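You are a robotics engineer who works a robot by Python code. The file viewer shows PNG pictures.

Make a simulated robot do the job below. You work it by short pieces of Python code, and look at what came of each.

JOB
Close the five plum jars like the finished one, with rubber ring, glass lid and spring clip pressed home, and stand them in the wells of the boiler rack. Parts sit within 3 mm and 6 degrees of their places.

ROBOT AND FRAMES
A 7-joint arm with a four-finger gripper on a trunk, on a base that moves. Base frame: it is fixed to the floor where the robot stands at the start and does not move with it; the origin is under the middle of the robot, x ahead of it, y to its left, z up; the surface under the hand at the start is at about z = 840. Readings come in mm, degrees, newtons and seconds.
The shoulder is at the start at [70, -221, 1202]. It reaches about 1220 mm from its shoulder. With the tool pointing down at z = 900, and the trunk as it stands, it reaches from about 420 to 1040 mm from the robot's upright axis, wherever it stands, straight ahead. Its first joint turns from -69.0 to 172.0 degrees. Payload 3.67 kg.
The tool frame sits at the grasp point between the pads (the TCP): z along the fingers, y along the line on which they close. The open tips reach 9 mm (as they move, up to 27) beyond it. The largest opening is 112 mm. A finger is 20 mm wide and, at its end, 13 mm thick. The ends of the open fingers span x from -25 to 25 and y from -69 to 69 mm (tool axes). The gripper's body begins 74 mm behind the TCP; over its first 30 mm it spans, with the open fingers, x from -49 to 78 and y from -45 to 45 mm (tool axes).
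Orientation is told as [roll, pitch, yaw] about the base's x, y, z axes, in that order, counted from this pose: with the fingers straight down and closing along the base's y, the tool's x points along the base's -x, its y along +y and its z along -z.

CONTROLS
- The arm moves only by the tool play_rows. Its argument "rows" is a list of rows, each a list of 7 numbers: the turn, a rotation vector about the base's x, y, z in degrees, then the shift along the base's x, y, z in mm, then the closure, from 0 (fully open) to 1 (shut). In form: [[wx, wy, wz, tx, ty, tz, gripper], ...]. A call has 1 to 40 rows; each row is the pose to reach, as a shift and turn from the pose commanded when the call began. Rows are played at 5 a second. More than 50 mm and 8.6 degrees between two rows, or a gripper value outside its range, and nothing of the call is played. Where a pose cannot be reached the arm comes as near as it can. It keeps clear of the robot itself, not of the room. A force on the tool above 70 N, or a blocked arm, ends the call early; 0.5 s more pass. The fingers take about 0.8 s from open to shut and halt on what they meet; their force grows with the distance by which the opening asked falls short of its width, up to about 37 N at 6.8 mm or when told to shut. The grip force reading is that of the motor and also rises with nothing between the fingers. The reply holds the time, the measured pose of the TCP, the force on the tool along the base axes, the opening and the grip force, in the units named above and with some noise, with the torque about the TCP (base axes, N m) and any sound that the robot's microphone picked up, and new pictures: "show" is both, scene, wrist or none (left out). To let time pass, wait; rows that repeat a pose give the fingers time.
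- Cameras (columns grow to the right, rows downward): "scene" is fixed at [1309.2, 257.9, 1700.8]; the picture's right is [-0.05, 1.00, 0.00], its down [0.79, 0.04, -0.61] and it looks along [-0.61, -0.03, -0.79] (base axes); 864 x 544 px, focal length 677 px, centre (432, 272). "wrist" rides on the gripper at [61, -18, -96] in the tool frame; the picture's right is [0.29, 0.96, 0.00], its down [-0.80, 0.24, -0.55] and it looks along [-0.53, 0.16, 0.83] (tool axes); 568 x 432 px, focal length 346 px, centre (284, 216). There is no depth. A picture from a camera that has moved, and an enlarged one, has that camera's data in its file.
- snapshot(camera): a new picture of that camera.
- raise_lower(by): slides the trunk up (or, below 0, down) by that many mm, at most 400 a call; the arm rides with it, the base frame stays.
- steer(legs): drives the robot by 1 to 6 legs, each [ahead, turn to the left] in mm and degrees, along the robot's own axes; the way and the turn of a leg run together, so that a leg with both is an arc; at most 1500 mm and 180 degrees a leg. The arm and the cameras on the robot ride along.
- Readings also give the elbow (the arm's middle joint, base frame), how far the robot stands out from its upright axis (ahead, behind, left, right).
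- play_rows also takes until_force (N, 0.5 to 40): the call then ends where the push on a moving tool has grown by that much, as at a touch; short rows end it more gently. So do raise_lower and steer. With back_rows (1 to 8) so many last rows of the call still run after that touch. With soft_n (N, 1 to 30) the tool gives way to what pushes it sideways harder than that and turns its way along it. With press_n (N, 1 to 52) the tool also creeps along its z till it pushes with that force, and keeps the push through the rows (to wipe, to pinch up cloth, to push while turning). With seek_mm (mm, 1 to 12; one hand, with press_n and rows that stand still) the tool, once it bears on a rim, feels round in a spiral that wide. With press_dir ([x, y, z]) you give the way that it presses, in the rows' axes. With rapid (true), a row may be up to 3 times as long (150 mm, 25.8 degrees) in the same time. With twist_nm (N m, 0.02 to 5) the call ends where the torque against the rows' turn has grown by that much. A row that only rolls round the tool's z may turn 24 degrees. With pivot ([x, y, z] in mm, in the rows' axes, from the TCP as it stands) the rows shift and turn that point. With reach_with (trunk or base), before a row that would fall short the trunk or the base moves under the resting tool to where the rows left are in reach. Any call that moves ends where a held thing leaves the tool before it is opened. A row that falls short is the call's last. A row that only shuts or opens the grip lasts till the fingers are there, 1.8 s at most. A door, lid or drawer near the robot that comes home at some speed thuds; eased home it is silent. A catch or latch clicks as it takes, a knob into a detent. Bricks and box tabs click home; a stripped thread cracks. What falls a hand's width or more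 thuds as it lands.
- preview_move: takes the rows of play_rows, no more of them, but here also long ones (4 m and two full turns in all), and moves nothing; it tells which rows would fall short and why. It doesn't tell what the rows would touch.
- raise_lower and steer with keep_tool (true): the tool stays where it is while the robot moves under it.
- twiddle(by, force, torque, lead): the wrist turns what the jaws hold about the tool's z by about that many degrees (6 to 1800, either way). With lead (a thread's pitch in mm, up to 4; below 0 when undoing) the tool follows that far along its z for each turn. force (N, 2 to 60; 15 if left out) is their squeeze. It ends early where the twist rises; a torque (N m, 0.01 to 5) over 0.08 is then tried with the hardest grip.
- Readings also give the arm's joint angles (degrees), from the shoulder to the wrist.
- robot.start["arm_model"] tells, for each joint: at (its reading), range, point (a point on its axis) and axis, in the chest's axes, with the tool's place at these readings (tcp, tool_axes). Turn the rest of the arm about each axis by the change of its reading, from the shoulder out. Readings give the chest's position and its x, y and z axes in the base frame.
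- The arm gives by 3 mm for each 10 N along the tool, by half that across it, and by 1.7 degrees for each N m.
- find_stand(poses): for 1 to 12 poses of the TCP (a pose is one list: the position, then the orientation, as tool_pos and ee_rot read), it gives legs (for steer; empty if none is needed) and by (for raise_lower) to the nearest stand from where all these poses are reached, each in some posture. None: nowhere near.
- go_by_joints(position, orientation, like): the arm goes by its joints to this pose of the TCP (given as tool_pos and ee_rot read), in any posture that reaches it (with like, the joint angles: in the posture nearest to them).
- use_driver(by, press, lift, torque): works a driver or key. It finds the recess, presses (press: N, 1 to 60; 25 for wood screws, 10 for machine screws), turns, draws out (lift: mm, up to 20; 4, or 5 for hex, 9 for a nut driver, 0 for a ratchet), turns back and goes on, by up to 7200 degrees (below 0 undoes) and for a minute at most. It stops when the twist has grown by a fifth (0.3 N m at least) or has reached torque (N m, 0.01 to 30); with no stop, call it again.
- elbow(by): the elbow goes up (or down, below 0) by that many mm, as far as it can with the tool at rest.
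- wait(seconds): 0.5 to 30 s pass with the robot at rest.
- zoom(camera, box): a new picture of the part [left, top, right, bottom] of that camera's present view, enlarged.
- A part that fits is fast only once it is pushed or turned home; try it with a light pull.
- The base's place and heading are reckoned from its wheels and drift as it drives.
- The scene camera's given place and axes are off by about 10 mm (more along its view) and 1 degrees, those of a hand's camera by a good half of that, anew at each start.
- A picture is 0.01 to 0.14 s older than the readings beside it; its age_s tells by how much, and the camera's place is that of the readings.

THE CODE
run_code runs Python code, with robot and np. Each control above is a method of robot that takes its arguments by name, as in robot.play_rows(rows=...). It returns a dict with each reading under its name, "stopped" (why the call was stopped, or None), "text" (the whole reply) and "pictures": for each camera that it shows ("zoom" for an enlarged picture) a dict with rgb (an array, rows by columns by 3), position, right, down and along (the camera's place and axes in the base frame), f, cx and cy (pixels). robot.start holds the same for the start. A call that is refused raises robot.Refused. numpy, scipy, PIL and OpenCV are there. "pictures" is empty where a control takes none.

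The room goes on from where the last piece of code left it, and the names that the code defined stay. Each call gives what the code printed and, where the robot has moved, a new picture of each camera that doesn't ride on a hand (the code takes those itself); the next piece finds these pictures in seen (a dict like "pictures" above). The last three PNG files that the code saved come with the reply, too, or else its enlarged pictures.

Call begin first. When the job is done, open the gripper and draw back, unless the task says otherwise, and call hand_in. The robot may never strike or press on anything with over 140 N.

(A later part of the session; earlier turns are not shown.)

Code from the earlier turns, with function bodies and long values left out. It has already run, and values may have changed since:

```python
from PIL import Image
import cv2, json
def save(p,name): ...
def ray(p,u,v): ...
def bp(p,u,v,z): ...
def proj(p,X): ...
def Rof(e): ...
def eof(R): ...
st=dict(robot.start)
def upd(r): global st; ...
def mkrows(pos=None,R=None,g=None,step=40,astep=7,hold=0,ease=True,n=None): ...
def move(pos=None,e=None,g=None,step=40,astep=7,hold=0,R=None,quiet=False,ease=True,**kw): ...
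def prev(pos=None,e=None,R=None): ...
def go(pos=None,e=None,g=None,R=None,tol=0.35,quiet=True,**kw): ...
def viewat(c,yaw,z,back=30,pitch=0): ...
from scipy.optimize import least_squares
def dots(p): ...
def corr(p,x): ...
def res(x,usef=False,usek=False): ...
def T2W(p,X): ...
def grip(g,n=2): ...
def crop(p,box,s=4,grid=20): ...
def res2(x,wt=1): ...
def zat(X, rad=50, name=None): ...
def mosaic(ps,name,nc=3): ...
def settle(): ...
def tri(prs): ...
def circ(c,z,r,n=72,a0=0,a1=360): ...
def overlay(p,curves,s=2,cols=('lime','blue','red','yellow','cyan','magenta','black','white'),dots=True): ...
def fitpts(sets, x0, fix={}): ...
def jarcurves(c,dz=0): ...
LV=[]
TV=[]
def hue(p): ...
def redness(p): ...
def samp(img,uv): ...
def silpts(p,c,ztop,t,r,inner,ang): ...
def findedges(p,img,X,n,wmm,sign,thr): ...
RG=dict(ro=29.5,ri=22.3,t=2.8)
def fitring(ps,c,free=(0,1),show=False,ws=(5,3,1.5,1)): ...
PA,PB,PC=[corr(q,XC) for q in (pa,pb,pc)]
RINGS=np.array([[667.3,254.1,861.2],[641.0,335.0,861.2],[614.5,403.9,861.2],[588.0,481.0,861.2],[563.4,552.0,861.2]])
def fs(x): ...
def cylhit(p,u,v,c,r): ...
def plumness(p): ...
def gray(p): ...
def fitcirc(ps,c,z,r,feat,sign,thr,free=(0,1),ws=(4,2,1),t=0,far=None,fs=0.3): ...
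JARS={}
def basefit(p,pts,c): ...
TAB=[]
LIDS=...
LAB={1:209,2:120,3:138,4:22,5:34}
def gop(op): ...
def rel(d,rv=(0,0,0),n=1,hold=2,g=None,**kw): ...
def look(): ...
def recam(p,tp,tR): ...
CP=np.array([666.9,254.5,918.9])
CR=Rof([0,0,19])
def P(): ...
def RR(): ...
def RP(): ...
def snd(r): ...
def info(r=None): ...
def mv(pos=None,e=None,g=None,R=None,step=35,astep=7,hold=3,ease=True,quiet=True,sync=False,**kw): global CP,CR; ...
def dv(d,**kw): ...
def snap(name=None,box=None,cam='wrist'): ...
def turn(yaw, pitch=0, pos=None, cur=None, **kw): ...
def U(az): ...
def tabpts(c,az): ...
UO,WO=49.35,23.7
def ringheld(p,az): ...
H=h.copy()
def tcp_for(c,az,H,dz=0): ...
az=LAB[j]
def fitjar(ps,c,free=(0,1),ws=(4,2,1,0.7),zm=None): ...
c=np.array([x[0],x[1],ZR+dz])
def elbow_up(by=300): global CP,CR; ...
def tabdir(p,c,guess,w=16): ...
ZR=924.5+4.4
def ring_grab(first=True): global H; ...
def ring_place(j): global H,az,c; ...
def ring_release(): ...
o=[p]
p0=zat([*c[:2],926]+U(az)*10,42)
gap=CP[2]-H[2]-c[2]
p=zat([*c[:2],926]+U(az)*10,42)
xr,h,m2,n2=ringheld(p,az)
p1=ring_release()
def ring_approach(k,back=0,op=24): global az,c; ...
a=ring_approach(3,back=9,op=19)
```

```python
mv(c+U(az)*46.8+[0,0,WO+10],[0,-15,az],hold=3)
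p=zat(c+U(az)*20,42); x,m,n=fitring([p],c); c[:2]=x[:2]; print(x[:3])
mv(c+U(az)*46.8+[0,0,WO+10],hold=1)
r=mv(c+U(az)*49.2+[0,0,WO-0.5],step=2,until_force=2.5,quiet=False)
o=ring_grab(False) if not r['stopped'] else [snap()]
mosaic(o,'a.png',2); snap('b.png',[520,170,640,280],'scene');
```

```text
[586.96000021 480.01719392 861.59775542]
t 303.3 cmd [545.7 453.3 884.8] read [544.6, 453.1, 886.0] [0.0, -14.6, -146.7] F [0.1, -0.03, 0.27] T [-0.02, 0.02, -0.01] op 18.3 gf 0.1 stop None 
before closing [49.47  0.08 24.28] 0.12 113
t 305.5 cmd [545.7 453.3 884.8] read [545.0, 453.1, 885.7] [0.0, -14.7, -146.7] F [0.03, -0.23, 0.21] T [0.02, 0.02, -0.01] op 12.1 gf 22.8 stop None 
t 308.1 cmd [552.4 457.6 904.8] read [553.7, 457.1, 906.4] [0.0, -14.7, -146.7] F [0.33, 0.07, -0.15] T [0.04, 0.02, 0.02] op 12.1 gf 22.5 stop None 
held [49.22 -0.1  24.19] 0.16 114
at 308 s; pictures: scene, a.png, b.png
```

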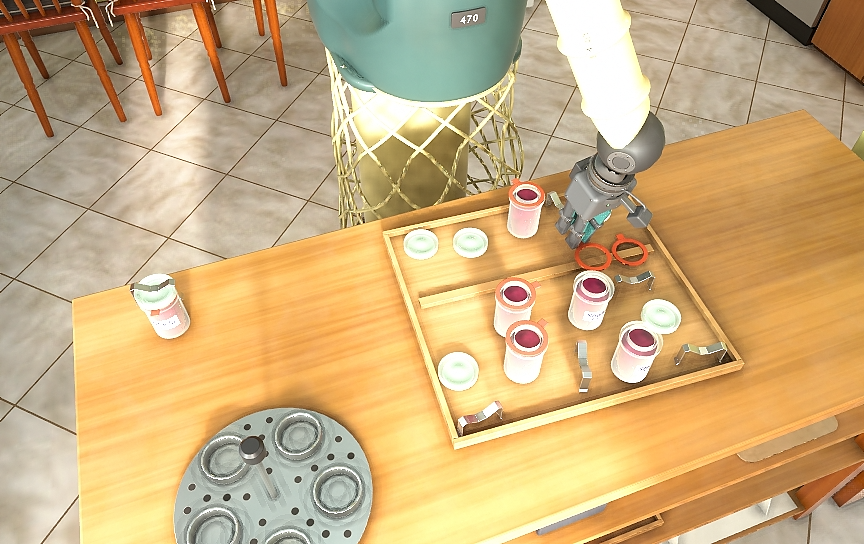

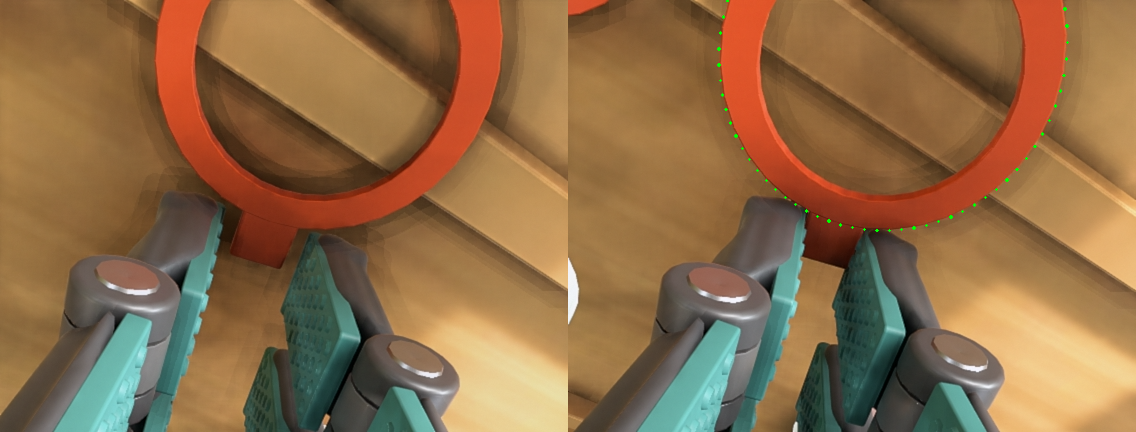

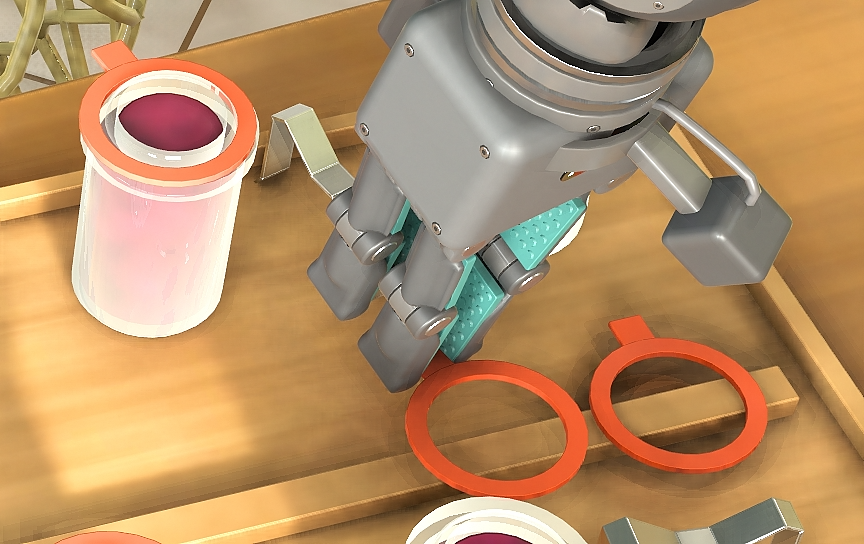

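```python
def ring_place(j):
    global az,c,H
    mv([CP[0],CP[1],1010],hold=0)
    az=LAB[j]; c=np.array([*JARS[j],ZR])
    turn(az,-15,tcp_for(c,az,H,55)-U(az)*14,sync=True)
    mv(tcp_for(c,az,H,28)-U(az)*16,[0,-15,az],sync=True); settle()
    p=zat([*JARS[j],924.5],42)
    x,m,n=fitjar([p],c,free=(0,1,2),ws=(6,4,2,1,0.7)); xr,h,m2,n2=ringheld(p,az); print('jar',x[:3].round(2),m,n,'held',h.round(2),round(m2,2),n2)
    o=[overlay(p,[circ(x,x[2]+3.9,18),circ(x,x[2]+3.2,29.3),circ(xr,xr[2],29.35)],1)]
    if m>0.15 or abs(x[2]-924.5)>3.5 or np.abs(h-H).max()>1.5: print('CHECK'); return o,False
    H=(H+h)/2; JARS[j]=x[:2].copy(); zm=x[2]
    c=np.array([x[0],x[1],zm+4.4])
    mv(tcp_for(c,az,H,13),hold=4)
    for it in range(3):
        p=zat([*c[:2],926]+U(az)*10,42); xf,m,n=fitjar([p],c,zm=zm,free=(0,1,2)); zz=0.5*(zm+xf[2])
        x2,m,n=fitjar([p],c,zm=zz); e=np.linalg.norm(x2[:2]-c[:2]); print('jar again',xf[:3].round(2),x2[:3].round(2),m,n,round(e,2))
        c[:2]=x2[:2]
        mv(tcp_for(c,az,H,11-it),hold=4)
        if e<0.6: break
    return ring_down(o)
def ring_down(o):
    r=mv(tcp_for(c,az,H,-3),step=1,ease=False,hold=0,until_force=2); settle(); info()
    gap=CP[2]-H[2]-c[2]; print('ring top over its seat',gap)
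    p=zat([*c[:2],926]+U(az)*10,42); x,m,n=fitjar([p],c,zm=c[2]-4.4,free=(0,1,2)); xr,h,m2,n2=ringheld(p,az); print(x[:3].round(2),xr.round(2),h.round(2))
    o.append(p)
    return o,gap<2.0 and np.abs(h-H).max()<2
JARS[4]=np.array([693,467.]); JARS[5]=np.array([779,523.])
o,ok=ring_place(4)
if ok: o.append(ring_release())
mosaic(o,'a.png',3); print(st['joint angles'])
```

```text
jar [691.4  469.27 926.54] 0.12 90 held [49.31  0.06 24.31] 0.21 112
jar again [690.16 470.55 926.54] [690.16 470.55 926.54] 0.13 57 1.78
jar again [689.66 470.04 926.55] [689.65 470.04 926.55] 0.1 57 0.73
jar again [689.75 469.76 926.13] [689.69 469.69 926.33] 0.09 60 0.34
t 328.6 cmd [735.4 488.2 954.5] read [736.0, 488.8, 954.5] [-0.1, -14.9, 22.4] F [-1.0, -0.9, 0.8] T [-0.02, 0.05, 0.0] op 12.1 gf 21.9 stop stopped in row 12: the force on the tool changed by as much as was asked; the commanded pose now lies on the row's line, as far along as the tool got 
t 329.1 cmd [735.4 488.2 954.5] read [735.5, 488.8, 955.2] [-0.2, -14.8, 22.4] F [-0.62, -1.19, 0.89] T [-0.08, 0.07, 0.05] op 12.1 gf 22.4 stop None 
ring top over its seat -0.6915208676790598
[689.65 469.35 926.4 ] [689.73 469.91 929.61] [49.15  0.17 24.89]
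jar [690.58 469.31 925.22] 0.05 ring off centre [-0.72  0.3 ] 0.15 151
[145.7, -9.4, 22.7, 113.5, -33.2, -20.8, 52.8]
at 334 s; pictures: scene, a.png
```

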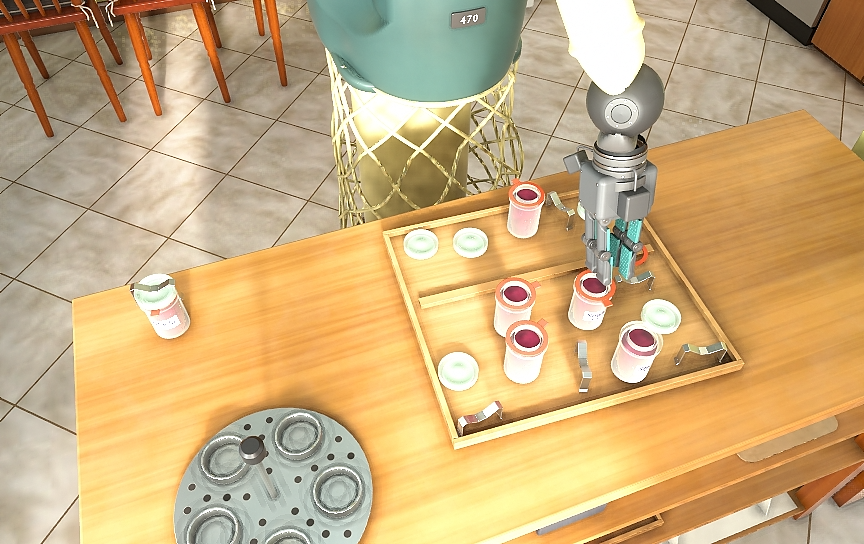

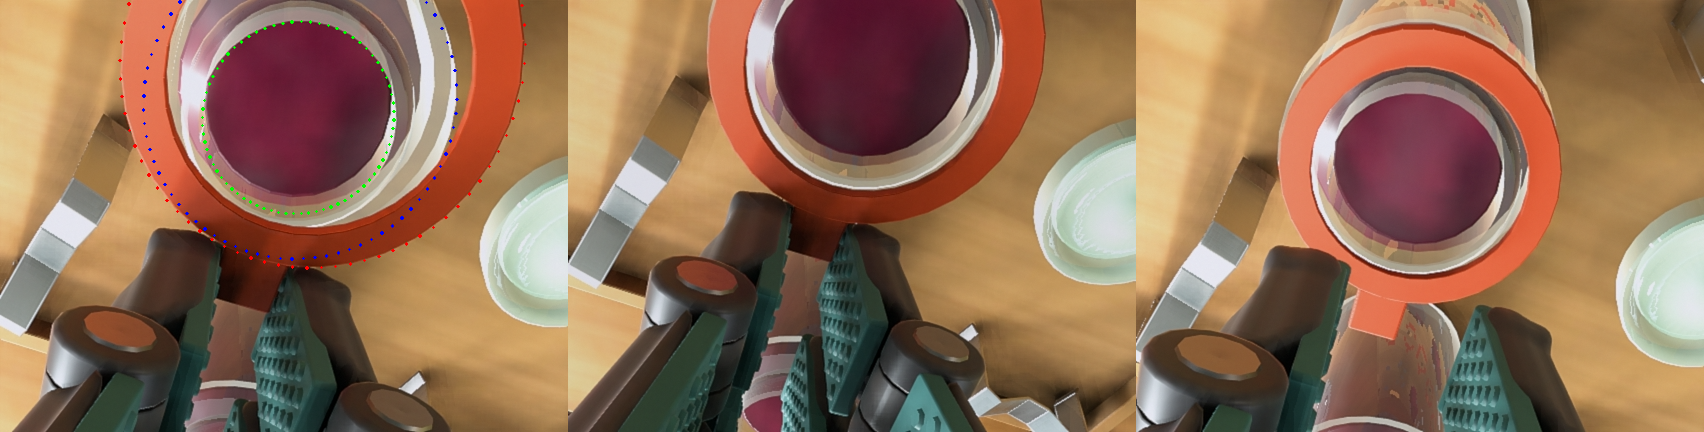

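```python
a=ring_approach(4,back=0,op=22)
o=ring_grab(); mosaic([a]+o,'a.png',3); print(st['joint angles'])
```

```text
[560.82 552.86 860.8 ] 0.11 97 198.8396625947367 [[198.9, 12.5], [198.8, 12.5], [198.8, 12.5], [198.9, 12.4]]
[562.1  553.26 862.44] 0.11 100 198.91466259473555 [[198.9, 12.4], [198.9, 12.3], [198.9, 12.3], [198.9, 12.3]]
t 347.6 cmd [515.1 536.8 885.6] read [515.1, 536.5, 886.3] [-0.1, -15.1, -160.9] F [0.08, 0.1, 0.17] T [0.03, 0.04, 0.0] op 21.0 gf 0.0 stop None 
before closing [ 4.989e+01 -2.000e-02  2.483e+01] 0.11 112
before closing [50.7   0.17 22.74] 0.1 112
t 350.9 cmd [515.  536.8 884.1] read [516.5, 536.7, 885.0] [0.5, -15.4, -161.3] F [-0.17, -0.09, 0.24] T [0.02, -0.01, 0.01] op 11.9 gf 31.9 stop None 
t 353.3 cmd [522.6 539.4 904.1] read [522.4, 539.0, 904.7] [0.5, -15.3, -161.2] F [-0.03, -0.13, -0.21] T [0.01, -0.03, 0.01] op 11.9 gf 31.9 stop None 
held [50.52 -0.31 22.44] 0.17 112
[106.7, 9.6, 62.2, 107.2, -62.9, -62.6, -94.6]
at 353 s; pictures: scene, a.png
```

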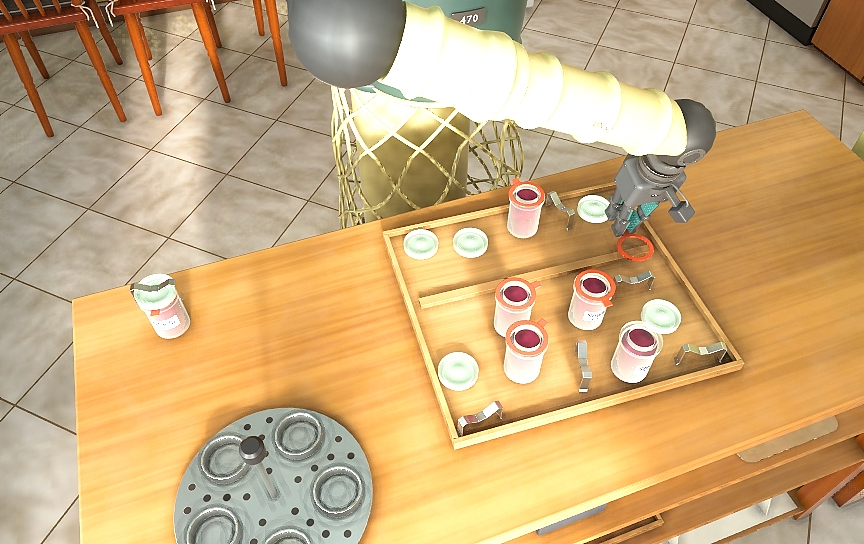

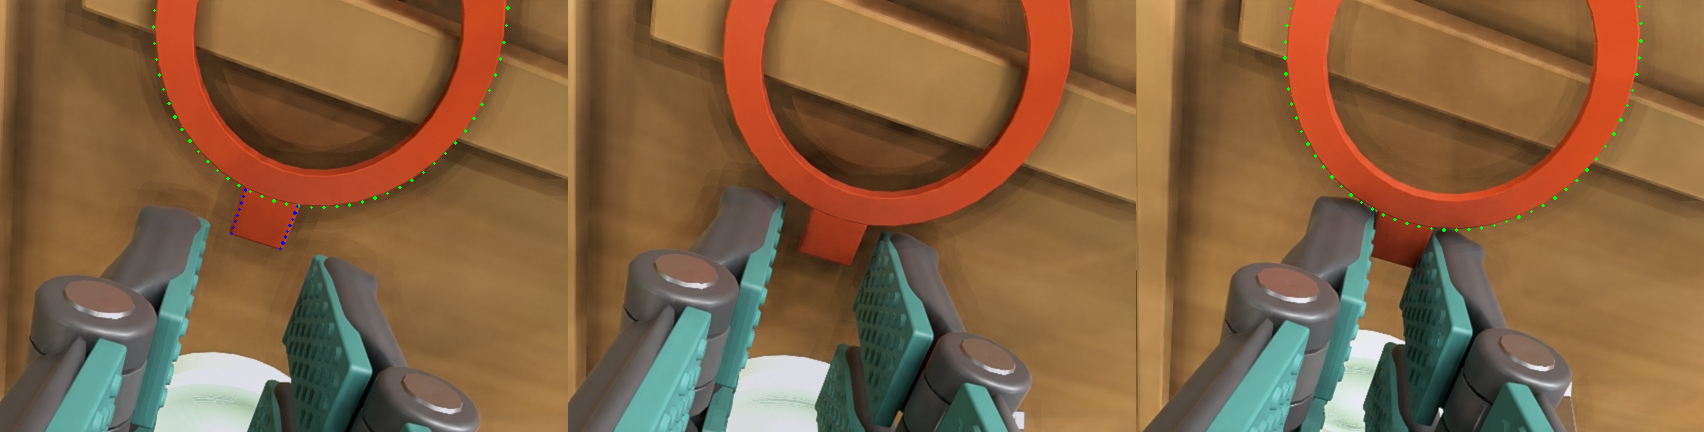

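```python
mv([CP[0],CP[1],1010],hold=1); turn(120,-15,[660,530,1020]); elbow_up()
JARS[5]=np.array([777,524.5])
o,ok=ring_place(5)
if ok: o.append(ring_release())
mosaic(o,'a.png',3); print(st['joint angles'])
```

```text
elbow [490.9, 233.2, 1596.1] [143.4, -9.5, 22.0, 106.3, 16.1, -34.0, -88.6]
jar [779.06 523.75 926.67] 0.1 90 held [50.13  0.06 23.12] 0.19 101
jar again [779.42 524.05 926.06] [779.35 523.92 926.36] 0.11 57 0.33
t 374.3 cmd [821.  552.2 955.1] read [820.8, 550.4, 955.1] [0.2, -15.0, 33.8] F [0.1, -0.9, 1.3] T [0.01, 0.0, -0.03] op 11.9 gf 32.3 stop stopped in row 14: the force on the tool changed by as much as was asked; the commanded pose now lies on the row's line, as far along as the tool got 
t 374.8 cmd [821.  552.2 955.1] read [820.8, 550.4, 955.1] [0.2, -15.0, 33.8] F [-0.11, 0.37, 0.99] T [0.02, -0.01, -0.01] op 11.9 gf 32.5 stop None 
ring top over its seat 1.2541679692557182
[779.34 524.65 928.3 ] [779.59 524.41 931.46] [49.85  0.14 23.64]
jar [780.23 525.37 927.83] 0.05 ring off centre [-0.43 -0.85] 0.22 153
[137.6, -7.4, 21.8, 98.8, -25.6, -26.2, 29.2]
at 379 s; pictures: scene, a.png
```

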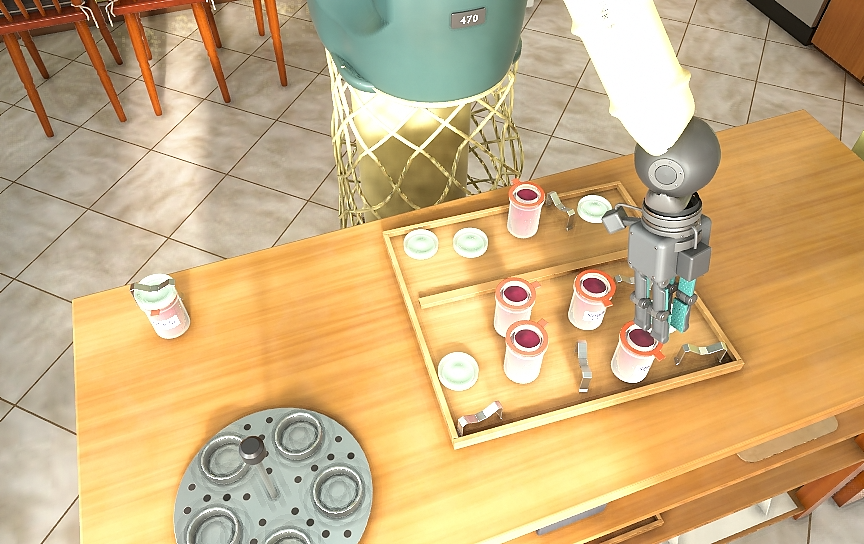

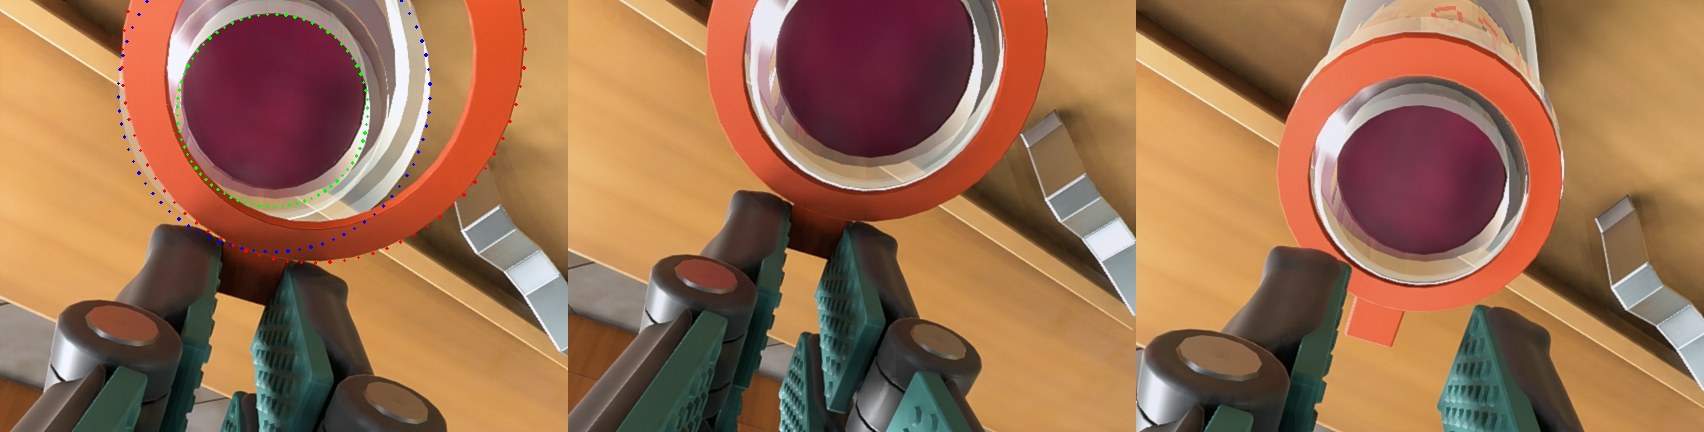

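```python
LP={}
mv([720,560,1030],[0,0,19],g=0,sync=True)
for k in (4,3,2,1,5):
    c=np.array([*LIDS[k],861.])
    mv([c[0],c[1],1000]-U(19)*(-25),[0,0,19],sync=True); settle()
    LP[k]=zat(c,75)
def rect(p,c,z,half=80,s=3.2):
    n=int(2*half*s); g=(np.arange(n)+0.5)/s-half
    A,B=np.meshgrid(g,g,indexing='ij')   # rows: along 19 deg, cols: along 109 deg
    X=np.array([c[0],c[1],z])+A[...,None]*U(19)+B[...,None]*U(109)
    uv=proj(p,X).astype(np.float32)-0.5
    im=cv2.remap(np.asarray(p['rgb']),uv[...,0],uv[...,1],cv2.INTER_LINEAR)
    for t in range(-half,half+1,10):
        i=int((t+half)*s); 
        if 0<=i<n:
            im[i,::6]=(0,0,255) if t else (255,0,0); im[::6,i]=(0,0,255) if t else (255,0,0)
    return im
mosaic([rect(LP[k],LIDS[k],861) for k in (1,2,3,4,5)],'a.png',3)
mosaic([LP[k] for k in (1,2,3,4,5)],'b.png',3)
```

```text
at 394 s; pictures: scene, a.png, b.png
```

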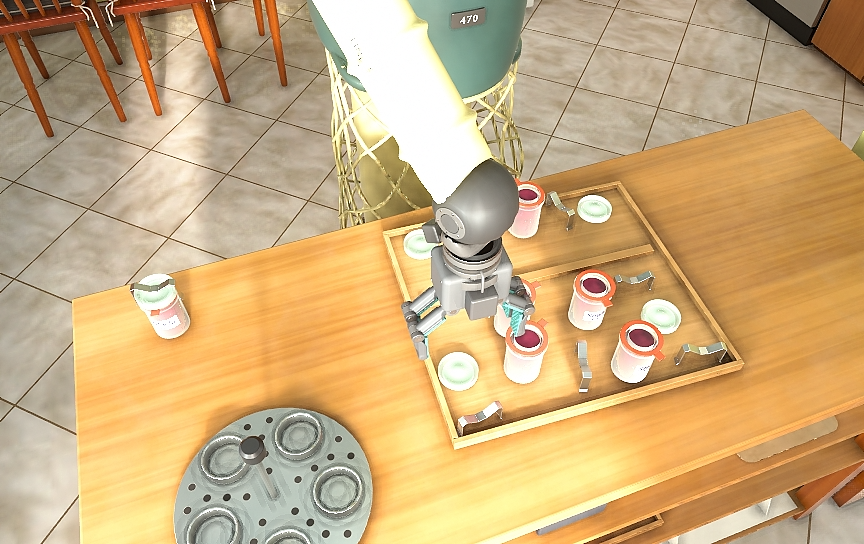

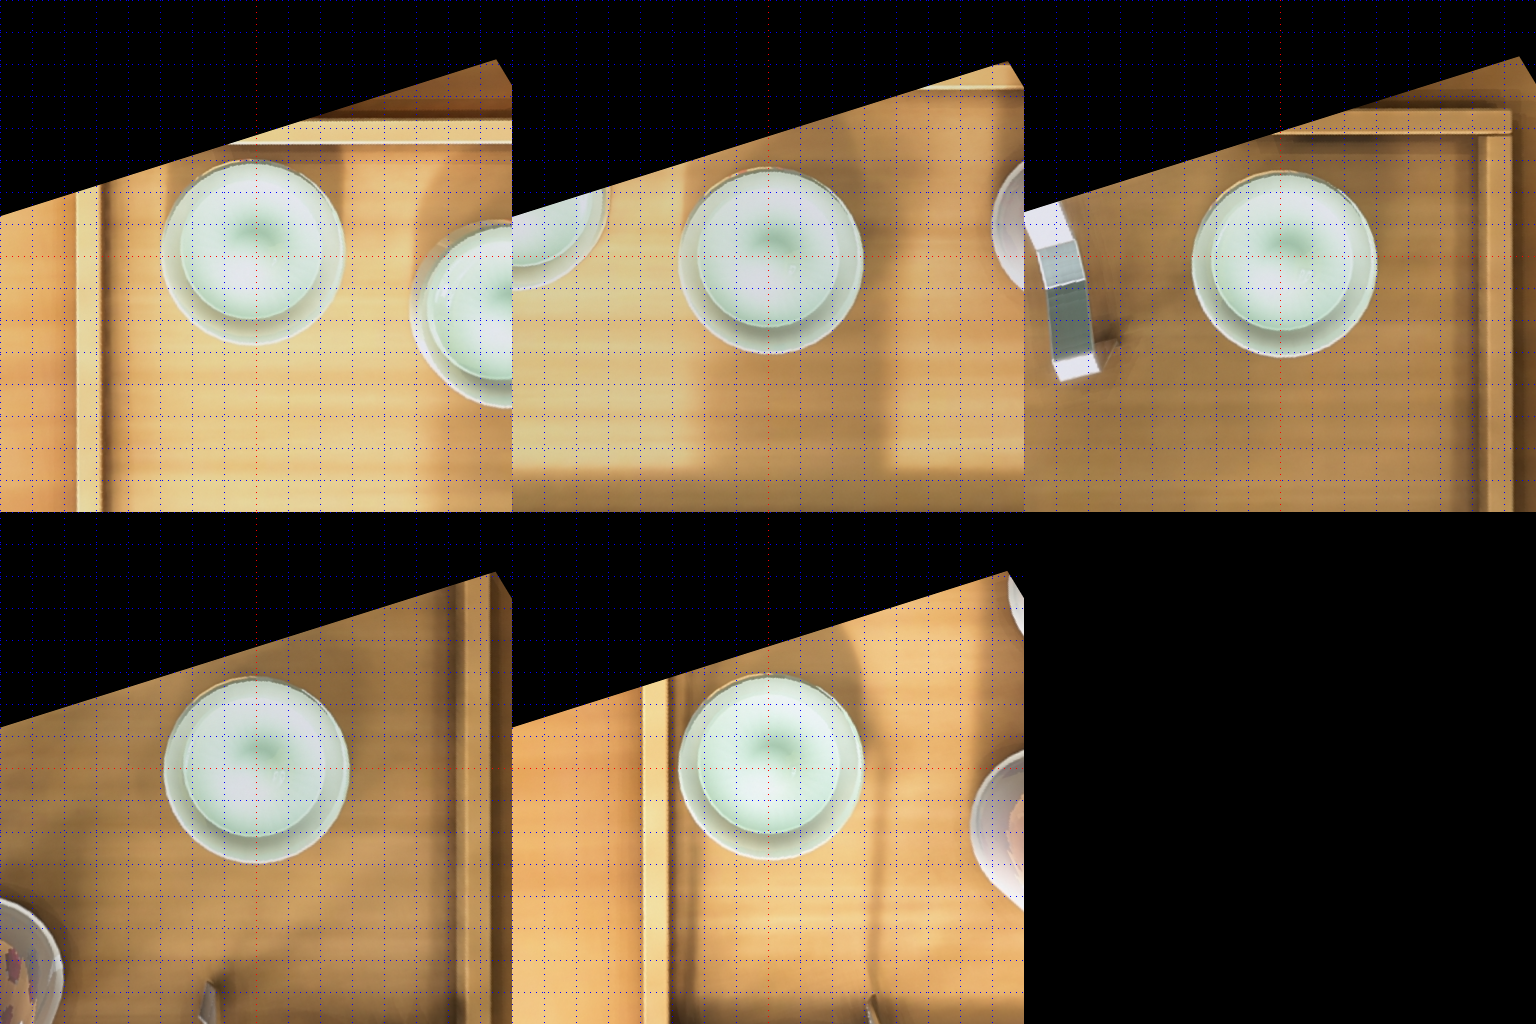

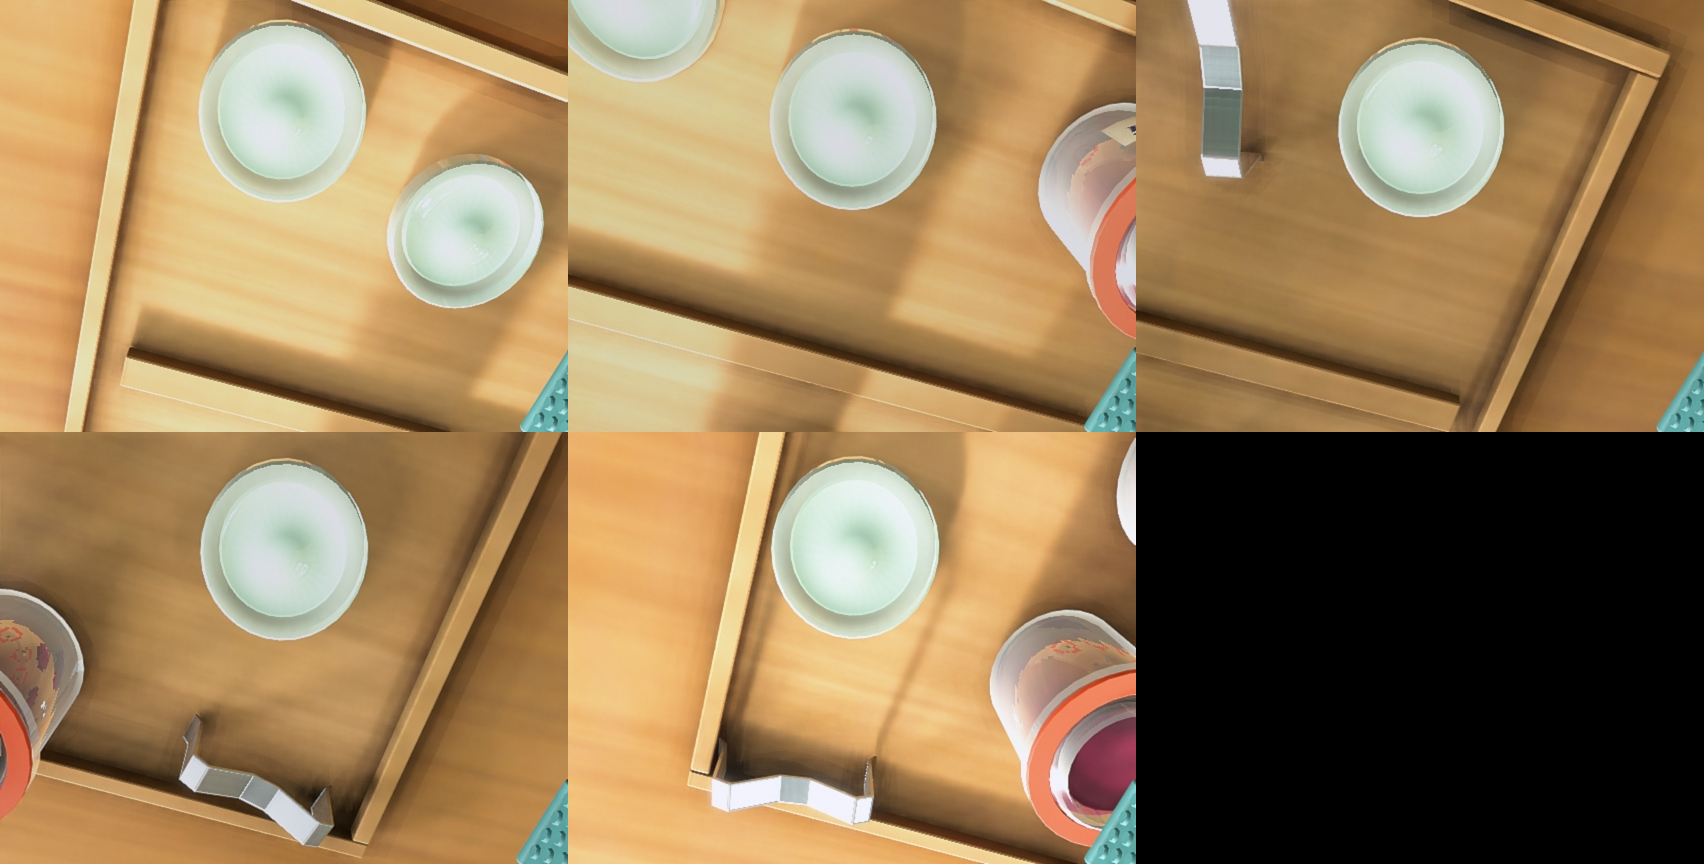

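```python
def pale(p):
    a=hue(p); return np.clip(a[...,2]/np.maximum(a[...,0],20),0,0.95)
for k,vs in ((1,[LP[1],TV[0]]),(2,[LP[2],LP[1],TV[0]]),(4,[LP[4],TV[3],TV[4]]),(5,[LP[5],TV[5],TV[2]]),(5,[LP[5],LV[2],LV[4]])):
    print(k,fitcirc(vs,LIDS[k],861,29.2,pale,-1,0.02,free=range(4),t=11,far=80,ws=(5,3,2,1)))
x,m,n=fitcirc([LV[4]],LIDS[5],860.5,29.2,pale,-1,0.02,free=(0,1),t=11,far=80,ws=(5,3,2,1)); print(x,m)
Image.fromarray(overlay(LV[4],[circ(x,x[2],29.2),circ(x,x[2]-11,29.2)],2)).save('a.png')
Image.fromarray(overlay(PC,[circ([732,-162],z,29.3) for z in (912.5,919.7,922.1,933.1)],2)).save('b.png'); settle();
```

```text
1 (array([552.48129216, 206.83888573, 885.6968389 ,  26.44496828]), 0.09, 81)
2 (array([549.6840676 , 291.8430605 , 854.81049743,  30.81682983]), 0.44, 162)
4 (array([687.41789246, 582.17004249, 862.13040312,  29.38949394]), 0.27, 162)
5 (array([797.83495606, 275.7493696 , 861.99383171,  29.20961398]), 0.23, 143)
5 (array([797.87159688, 276.35887673, 859.07844138,  29.24295355]), 0.09, 160)
[798.33390009 273.28580245 860.5         29.2       ] 0.22
at 394 s; pictures: scene, a.png, b.png
```

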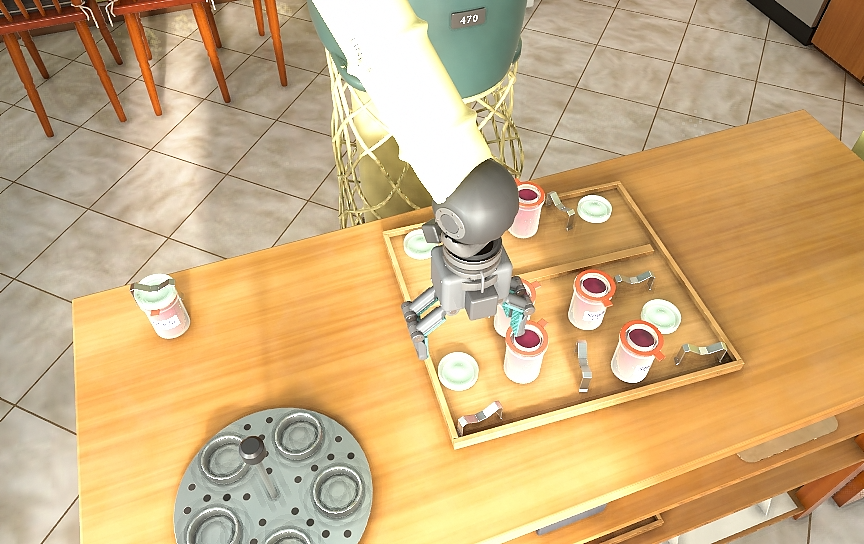

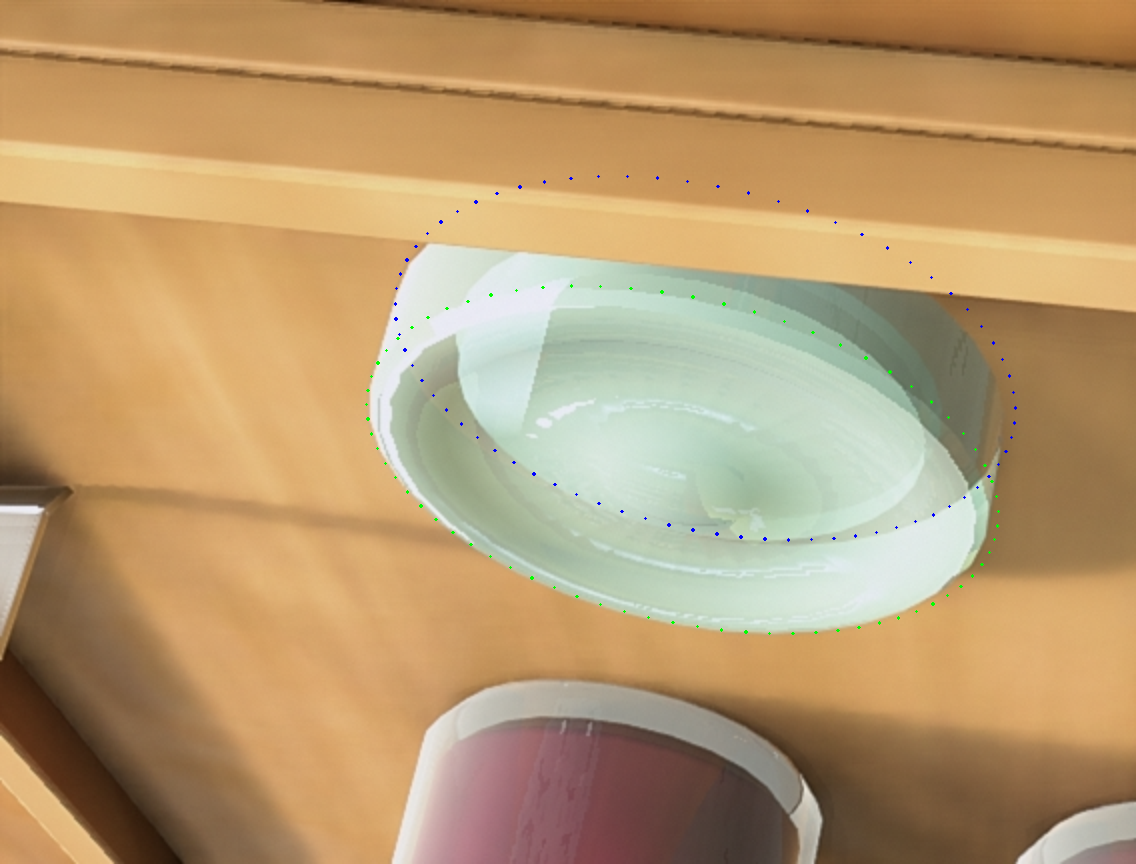

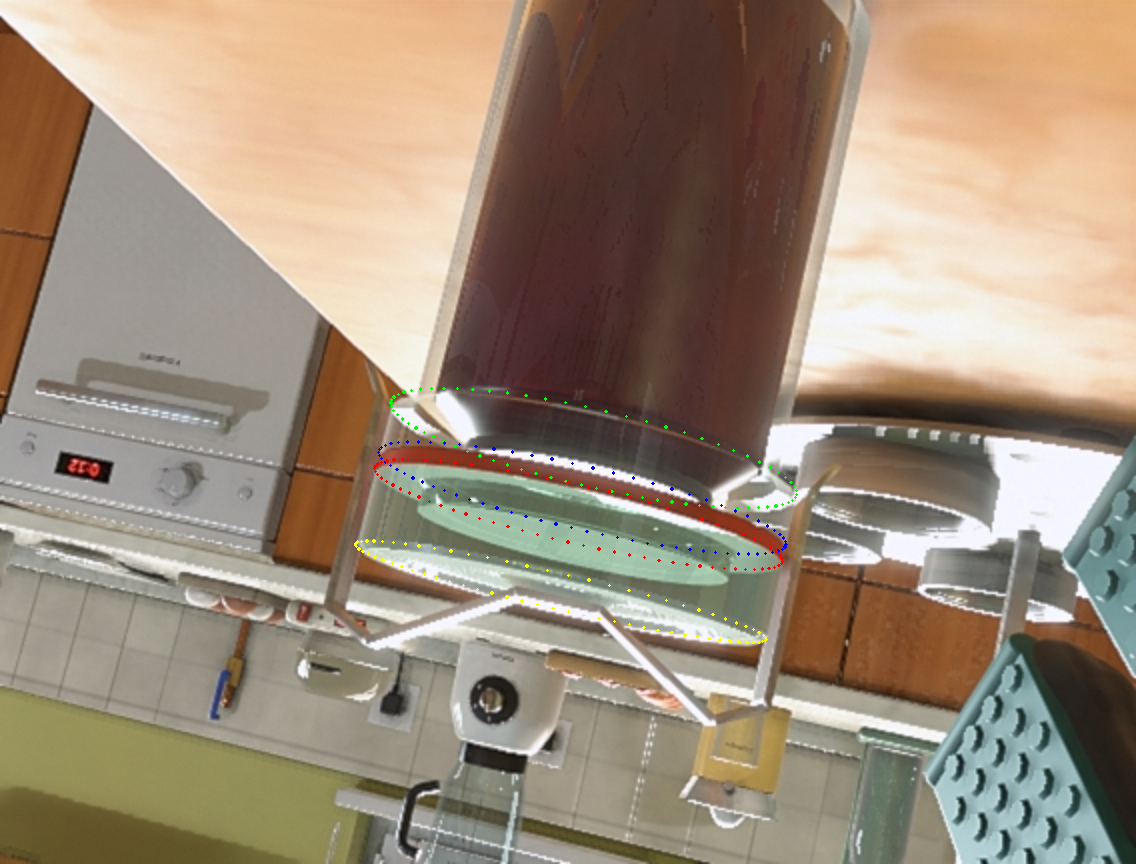

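```python
LR,LT=29.25,11.5
def fitlid(p,c,free=(0,1,2),ws=(4,2,1,1)):
    # outline of a lid; leaves out what the fingers hide
    x=np.array([c[0],c[1],c[2],LR],float); free=list(free); img=pale(p); a=hue(p)
    fing=(((a[...,1]-a[...,0])>28)&(a[...,0]<0.75*a[...,1])).astype(np.uint8); fing=cv2.dilate(fing,np.ones((11,11),np.uint8)).astype(float)
    for w in ws:
        ang=np.radians(np.arange(0,360,3.)); X,n=silpts(p,x,x[2],LT,x[3],False,ang); e,nn,ok,sc=findedges(p,img,X,n,w,-1,0.015)
        ok&=samp(fing,e)<0.1; ok&=X[:,2]>x[2]-1 if far_only[0] else True
        a_,e,nn,sc=ang[ok],e[ok],nn[ok],np.median(sc)
        def f(y):
            q=x.copy(); q[free]=y
            return ((proj(p,silpts(p,q,q[2],LT,q[3],False,a_)[0])-e)*nn).sum(1)/sc
        s=least_squares(f,x[free],loss='cauchy',f_scale=0.25); x[free]=s.x
    return x[:3],round(float(np.median(np.abs(s.fun))),2),len(s.fun)
far_only=[False]
def intool(X): return CR.T@(np.array(X[:3])-CP)
def lid_approach(k,psi,op=65):
    global c
    c=np.array([*LIDS[k],861.])
    if CP[2]<1000: mv([CP[0],CP[1],1010],hold=0)
    turn(psi,0,[c[0],c[1],1010],g=gop(80),sync=True)
    mv([c[0],c[1],925],[0,0,psi],sync=True,step=25)
    p=zat(c,48); c,m,n=fitlid(p,c); print(c.round(2),m,n); o=[overlay(p,[circ(c,c[2],LR),circ(c,c[2]-LT,LR)],1)]
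    mv([c[0],c[1],c[2]+34],g=gop(op),step=15)
    p=zat(c,48); c,m,n=fitlid(p,c); print(c.round(2),m,n,intool(c).round(2)); o.append(overlay(p,[circ(c,c[2],LR),circ(c,c[2]-LT,LR)],1))
    return o
o=lid_approach(2,19); mosaic(o,'a.png',2)
```

```text
[548.9  291.28 858.52] 0.04 120
[549.24 291.86 859.02] 0.06 120 [-0.51  0.39 33.5 ]
at 401 s; pictures: scene, a.png
```

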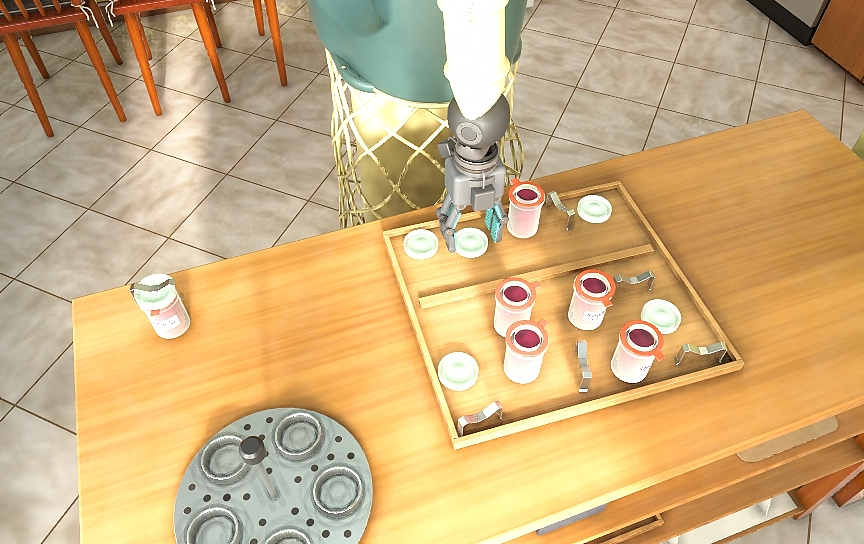

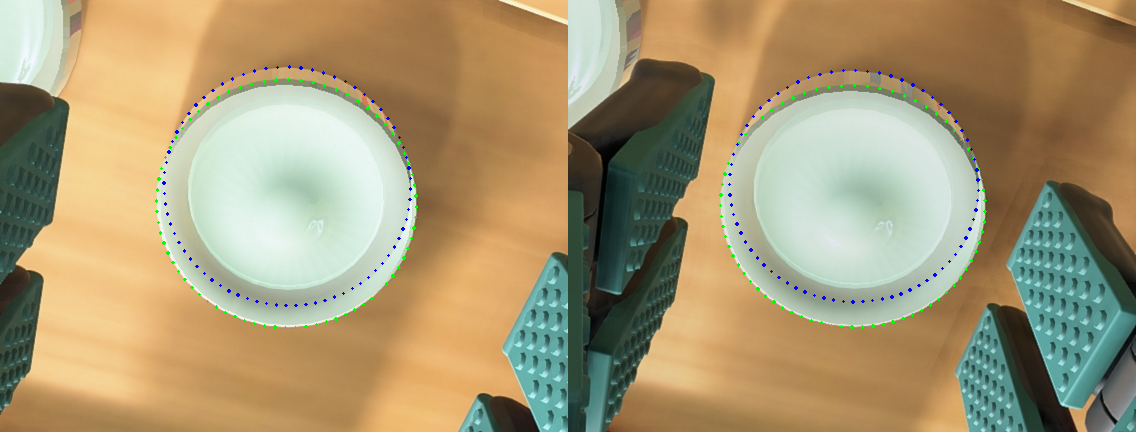

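```python
mv([c[0],c[1],c[2]+26],hold=1)
r=mv([c[0],c[1],c[2]+7],step=1.5,ease=False,hold=0,until_force=2.5); settle()
p=zat(c,48); c2,m,n=fitlid(p,c); print('at touch',intool(c2).round(2),m,n); o=[p]
dv([c2[0]-CP[0],c2[1]-CP[1],3.2],hold=2)
dv([0,0,0],g=gop(60),hold=1); dv([0,0,0],g=gop(51),hold=4,quiet=False)
p=zat(c,48); c2,m,n=fitlid(p,c); print('gripped',intool(c2).round(2),m,n)
dv([0,0,25],step=8,quiet=False)
p=zat(CP-[0,0,15],48); c2,m,n=fitlid(p,CP-[0,0,15]); HL=intool(c2); print('held',HL.round(2),m,n)
o.append(overlay(p,[circ(c2,c2[2],LR),circ(c2,c2[2]-LT,LR)],1)); mosaic(o,'a.png',2)
snap('b.png',[430,195,515,265],'scene');
```

```text
t 404.1 cmd [549.2 291.9 871.6] read [548.8, 291.0, 871.6] [0.0, 0.0, 18.9] F [0.3, 0.5, 1.6] T [-0.03, -0.01, -0.07] op 64.7 gf 0.1 stop stopped in row 11: the force on the tool changed by as much as was asked; the commanded pose now lies on the row's line, as far along as the tool got 
at touch [-1.06  0.5  13.3 ] 0.09 114
t 407.5 cmd [550.1 292.7 874.8] read [550.1, 291.9, 876.0] [0.0, -0.3, 18.9] F [0.41, 0.09, 0.49] T [-0.01, 0.02, -0.04] op 57.0 gf 28.5 stop None 
gripped [ 1.49  0.2  16.52] 0.1 97
t 409.7 cmd [550.1 292.7 899.8] read [550.0, 291.6, 900.9] [0.0, -0.5, 19.0] F [0.26, 0.25, -0.52] T [-0.04, 0.01, -0.01] op 57.0 gf 22.3 stop None 
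held [ 1.29  0.24 16.78] 0.07 100
at 410 s; pictures: scene, a.png, b.png
```

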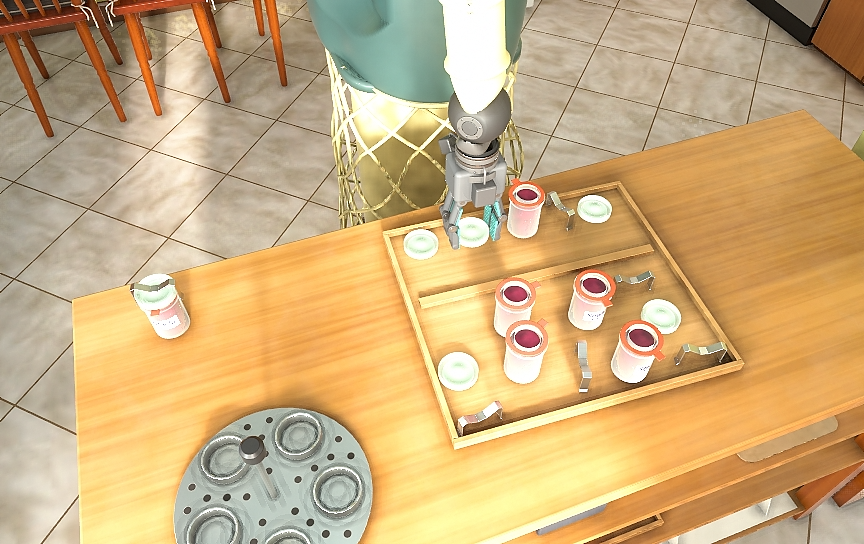

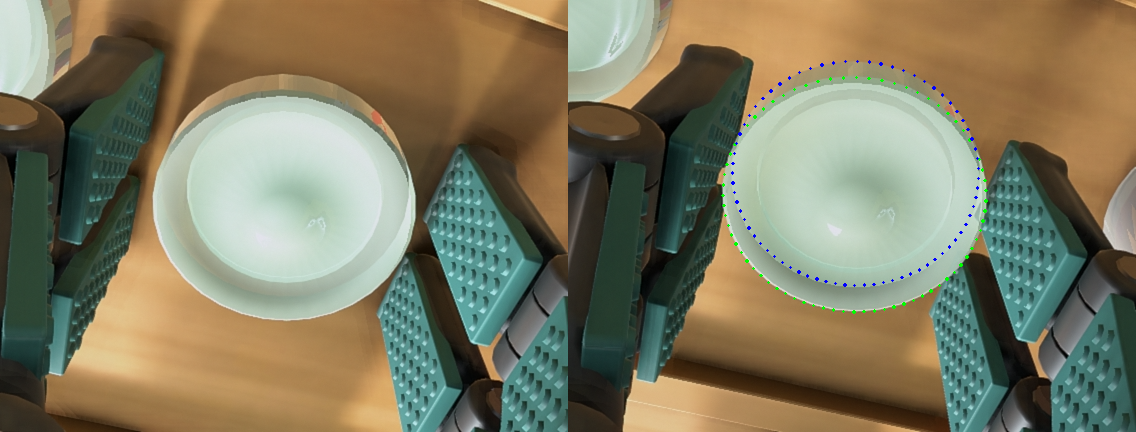

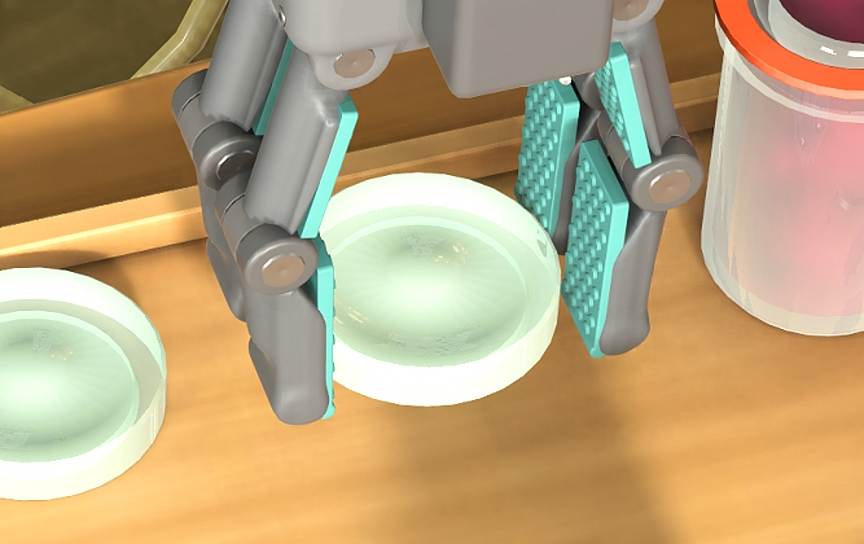

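```python
HL=HL+[0.15,0,-0.3]
def lid_tcp(c,dz=0):  # c: jar axis x,y and z of the ring's top
    return np.array([c[0],c[1],c[2]+LT+dz])-CR@HL
def fitring_near(p,c,ws=(2.5,1.5,1),span=75):
    x=np.array(c[:3],float); img=redness(p)
    d=np.array(p['position'])[:2]-x[:2]; ang=np.arctan2(d[1],d[0])+np.radians(np.arange(-span,span+1,3.))
    for w in ws:
        X,n=silpts(p,x,x[2],RG['t'],RG['ro'],False,ang); e,nn,ok,sc=findedges(p,img,X,n,w,-1,0.02)
        a_,e,nn,sc=ang[ok],e[ok],nn[ok],np.median(sc)
        s=least_squares(lambda y:((proj(p,silpts(p,y,x[2],RG['t'],RG['ro'],False,a_)[0])-e)*nn).sum(1)/sc,x[:2],loss='cauchy',f_scale=0.25); x[:2]=s.x
    return x,round(float(np.median(np.abs(s.fun))),2),len(s.fun)
def lid_hover(j,psi):
    global c,dr,HL
    mv([CP[0],CP[1],1015],hold=0)
    c=np.array([*JARS[j],930.])
    turn(psi,0,c+U(psi)*42+[0,0,85],sync=True)
    mv(lid_tcp(c,32)+U(psi)*40,[0,0,psi],sync=True); settle()
    p=zat([*c[:2],927],45); x,m,n=fitjar([p],c,free=(0,1,2),ws=(5,3,2,1,0.7)); xr,m2,n2=fitring([p],[x[0],x[1],x[2]+4],ws=(2,1,1))
    print('jar',x[:3].round(2),m,n,'ring',xr[:3].round(2),round(m2,2),n2)
    o=[overlay(p,[circ(x,x[2]+3.9,18),circ(xr,xr[2],29.35)],1)]
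    dr=x[:2]-xr[:2]; c=np.array([x[0],x[1],x[2]+4]); JARS[j]=x[:2].copy()
    mv(lid_tcp(c,14),step=15,hold=4)
    p=zat([*c[:2],935],45); xr2,m,n=fitring_near(p,[*(c[:2]-dr),c[2]]); print('ring again',xr2.round(2),m,n,'shift',(xr2[:2]+dr-c[:2]).round(2))
    l,m,n=fitlid(p,CP+CR@HL,ws=(1.5,1,1)); print('lid',intool(l).round(2),m,n)
    o.append(overlay(p,[circ(xr2,xr2[2],29.35),circ(xr2,xr2[2]-2.4,29.35),circ(l,l[2]-LT,LR)],1))
    return o,xr2
o,xr2=lid_hover(2,19)
mosaic([cv2.resize(i,None,fx=1.5,fy=1.5) for i in o],'a.png',2)
```

```text
jar [711.69 354.38 925.5 ] 0.11 90 ring [711.93 354.38 929.5 ] 0.19 132
ring again [713.2  354.11 929.5 ] 0.04 47 shift [ 1.27 -0.26]
lid [ 1.31  0.15 16.58] 0.11 100
at 418 s; pictures: scene, a.png
```

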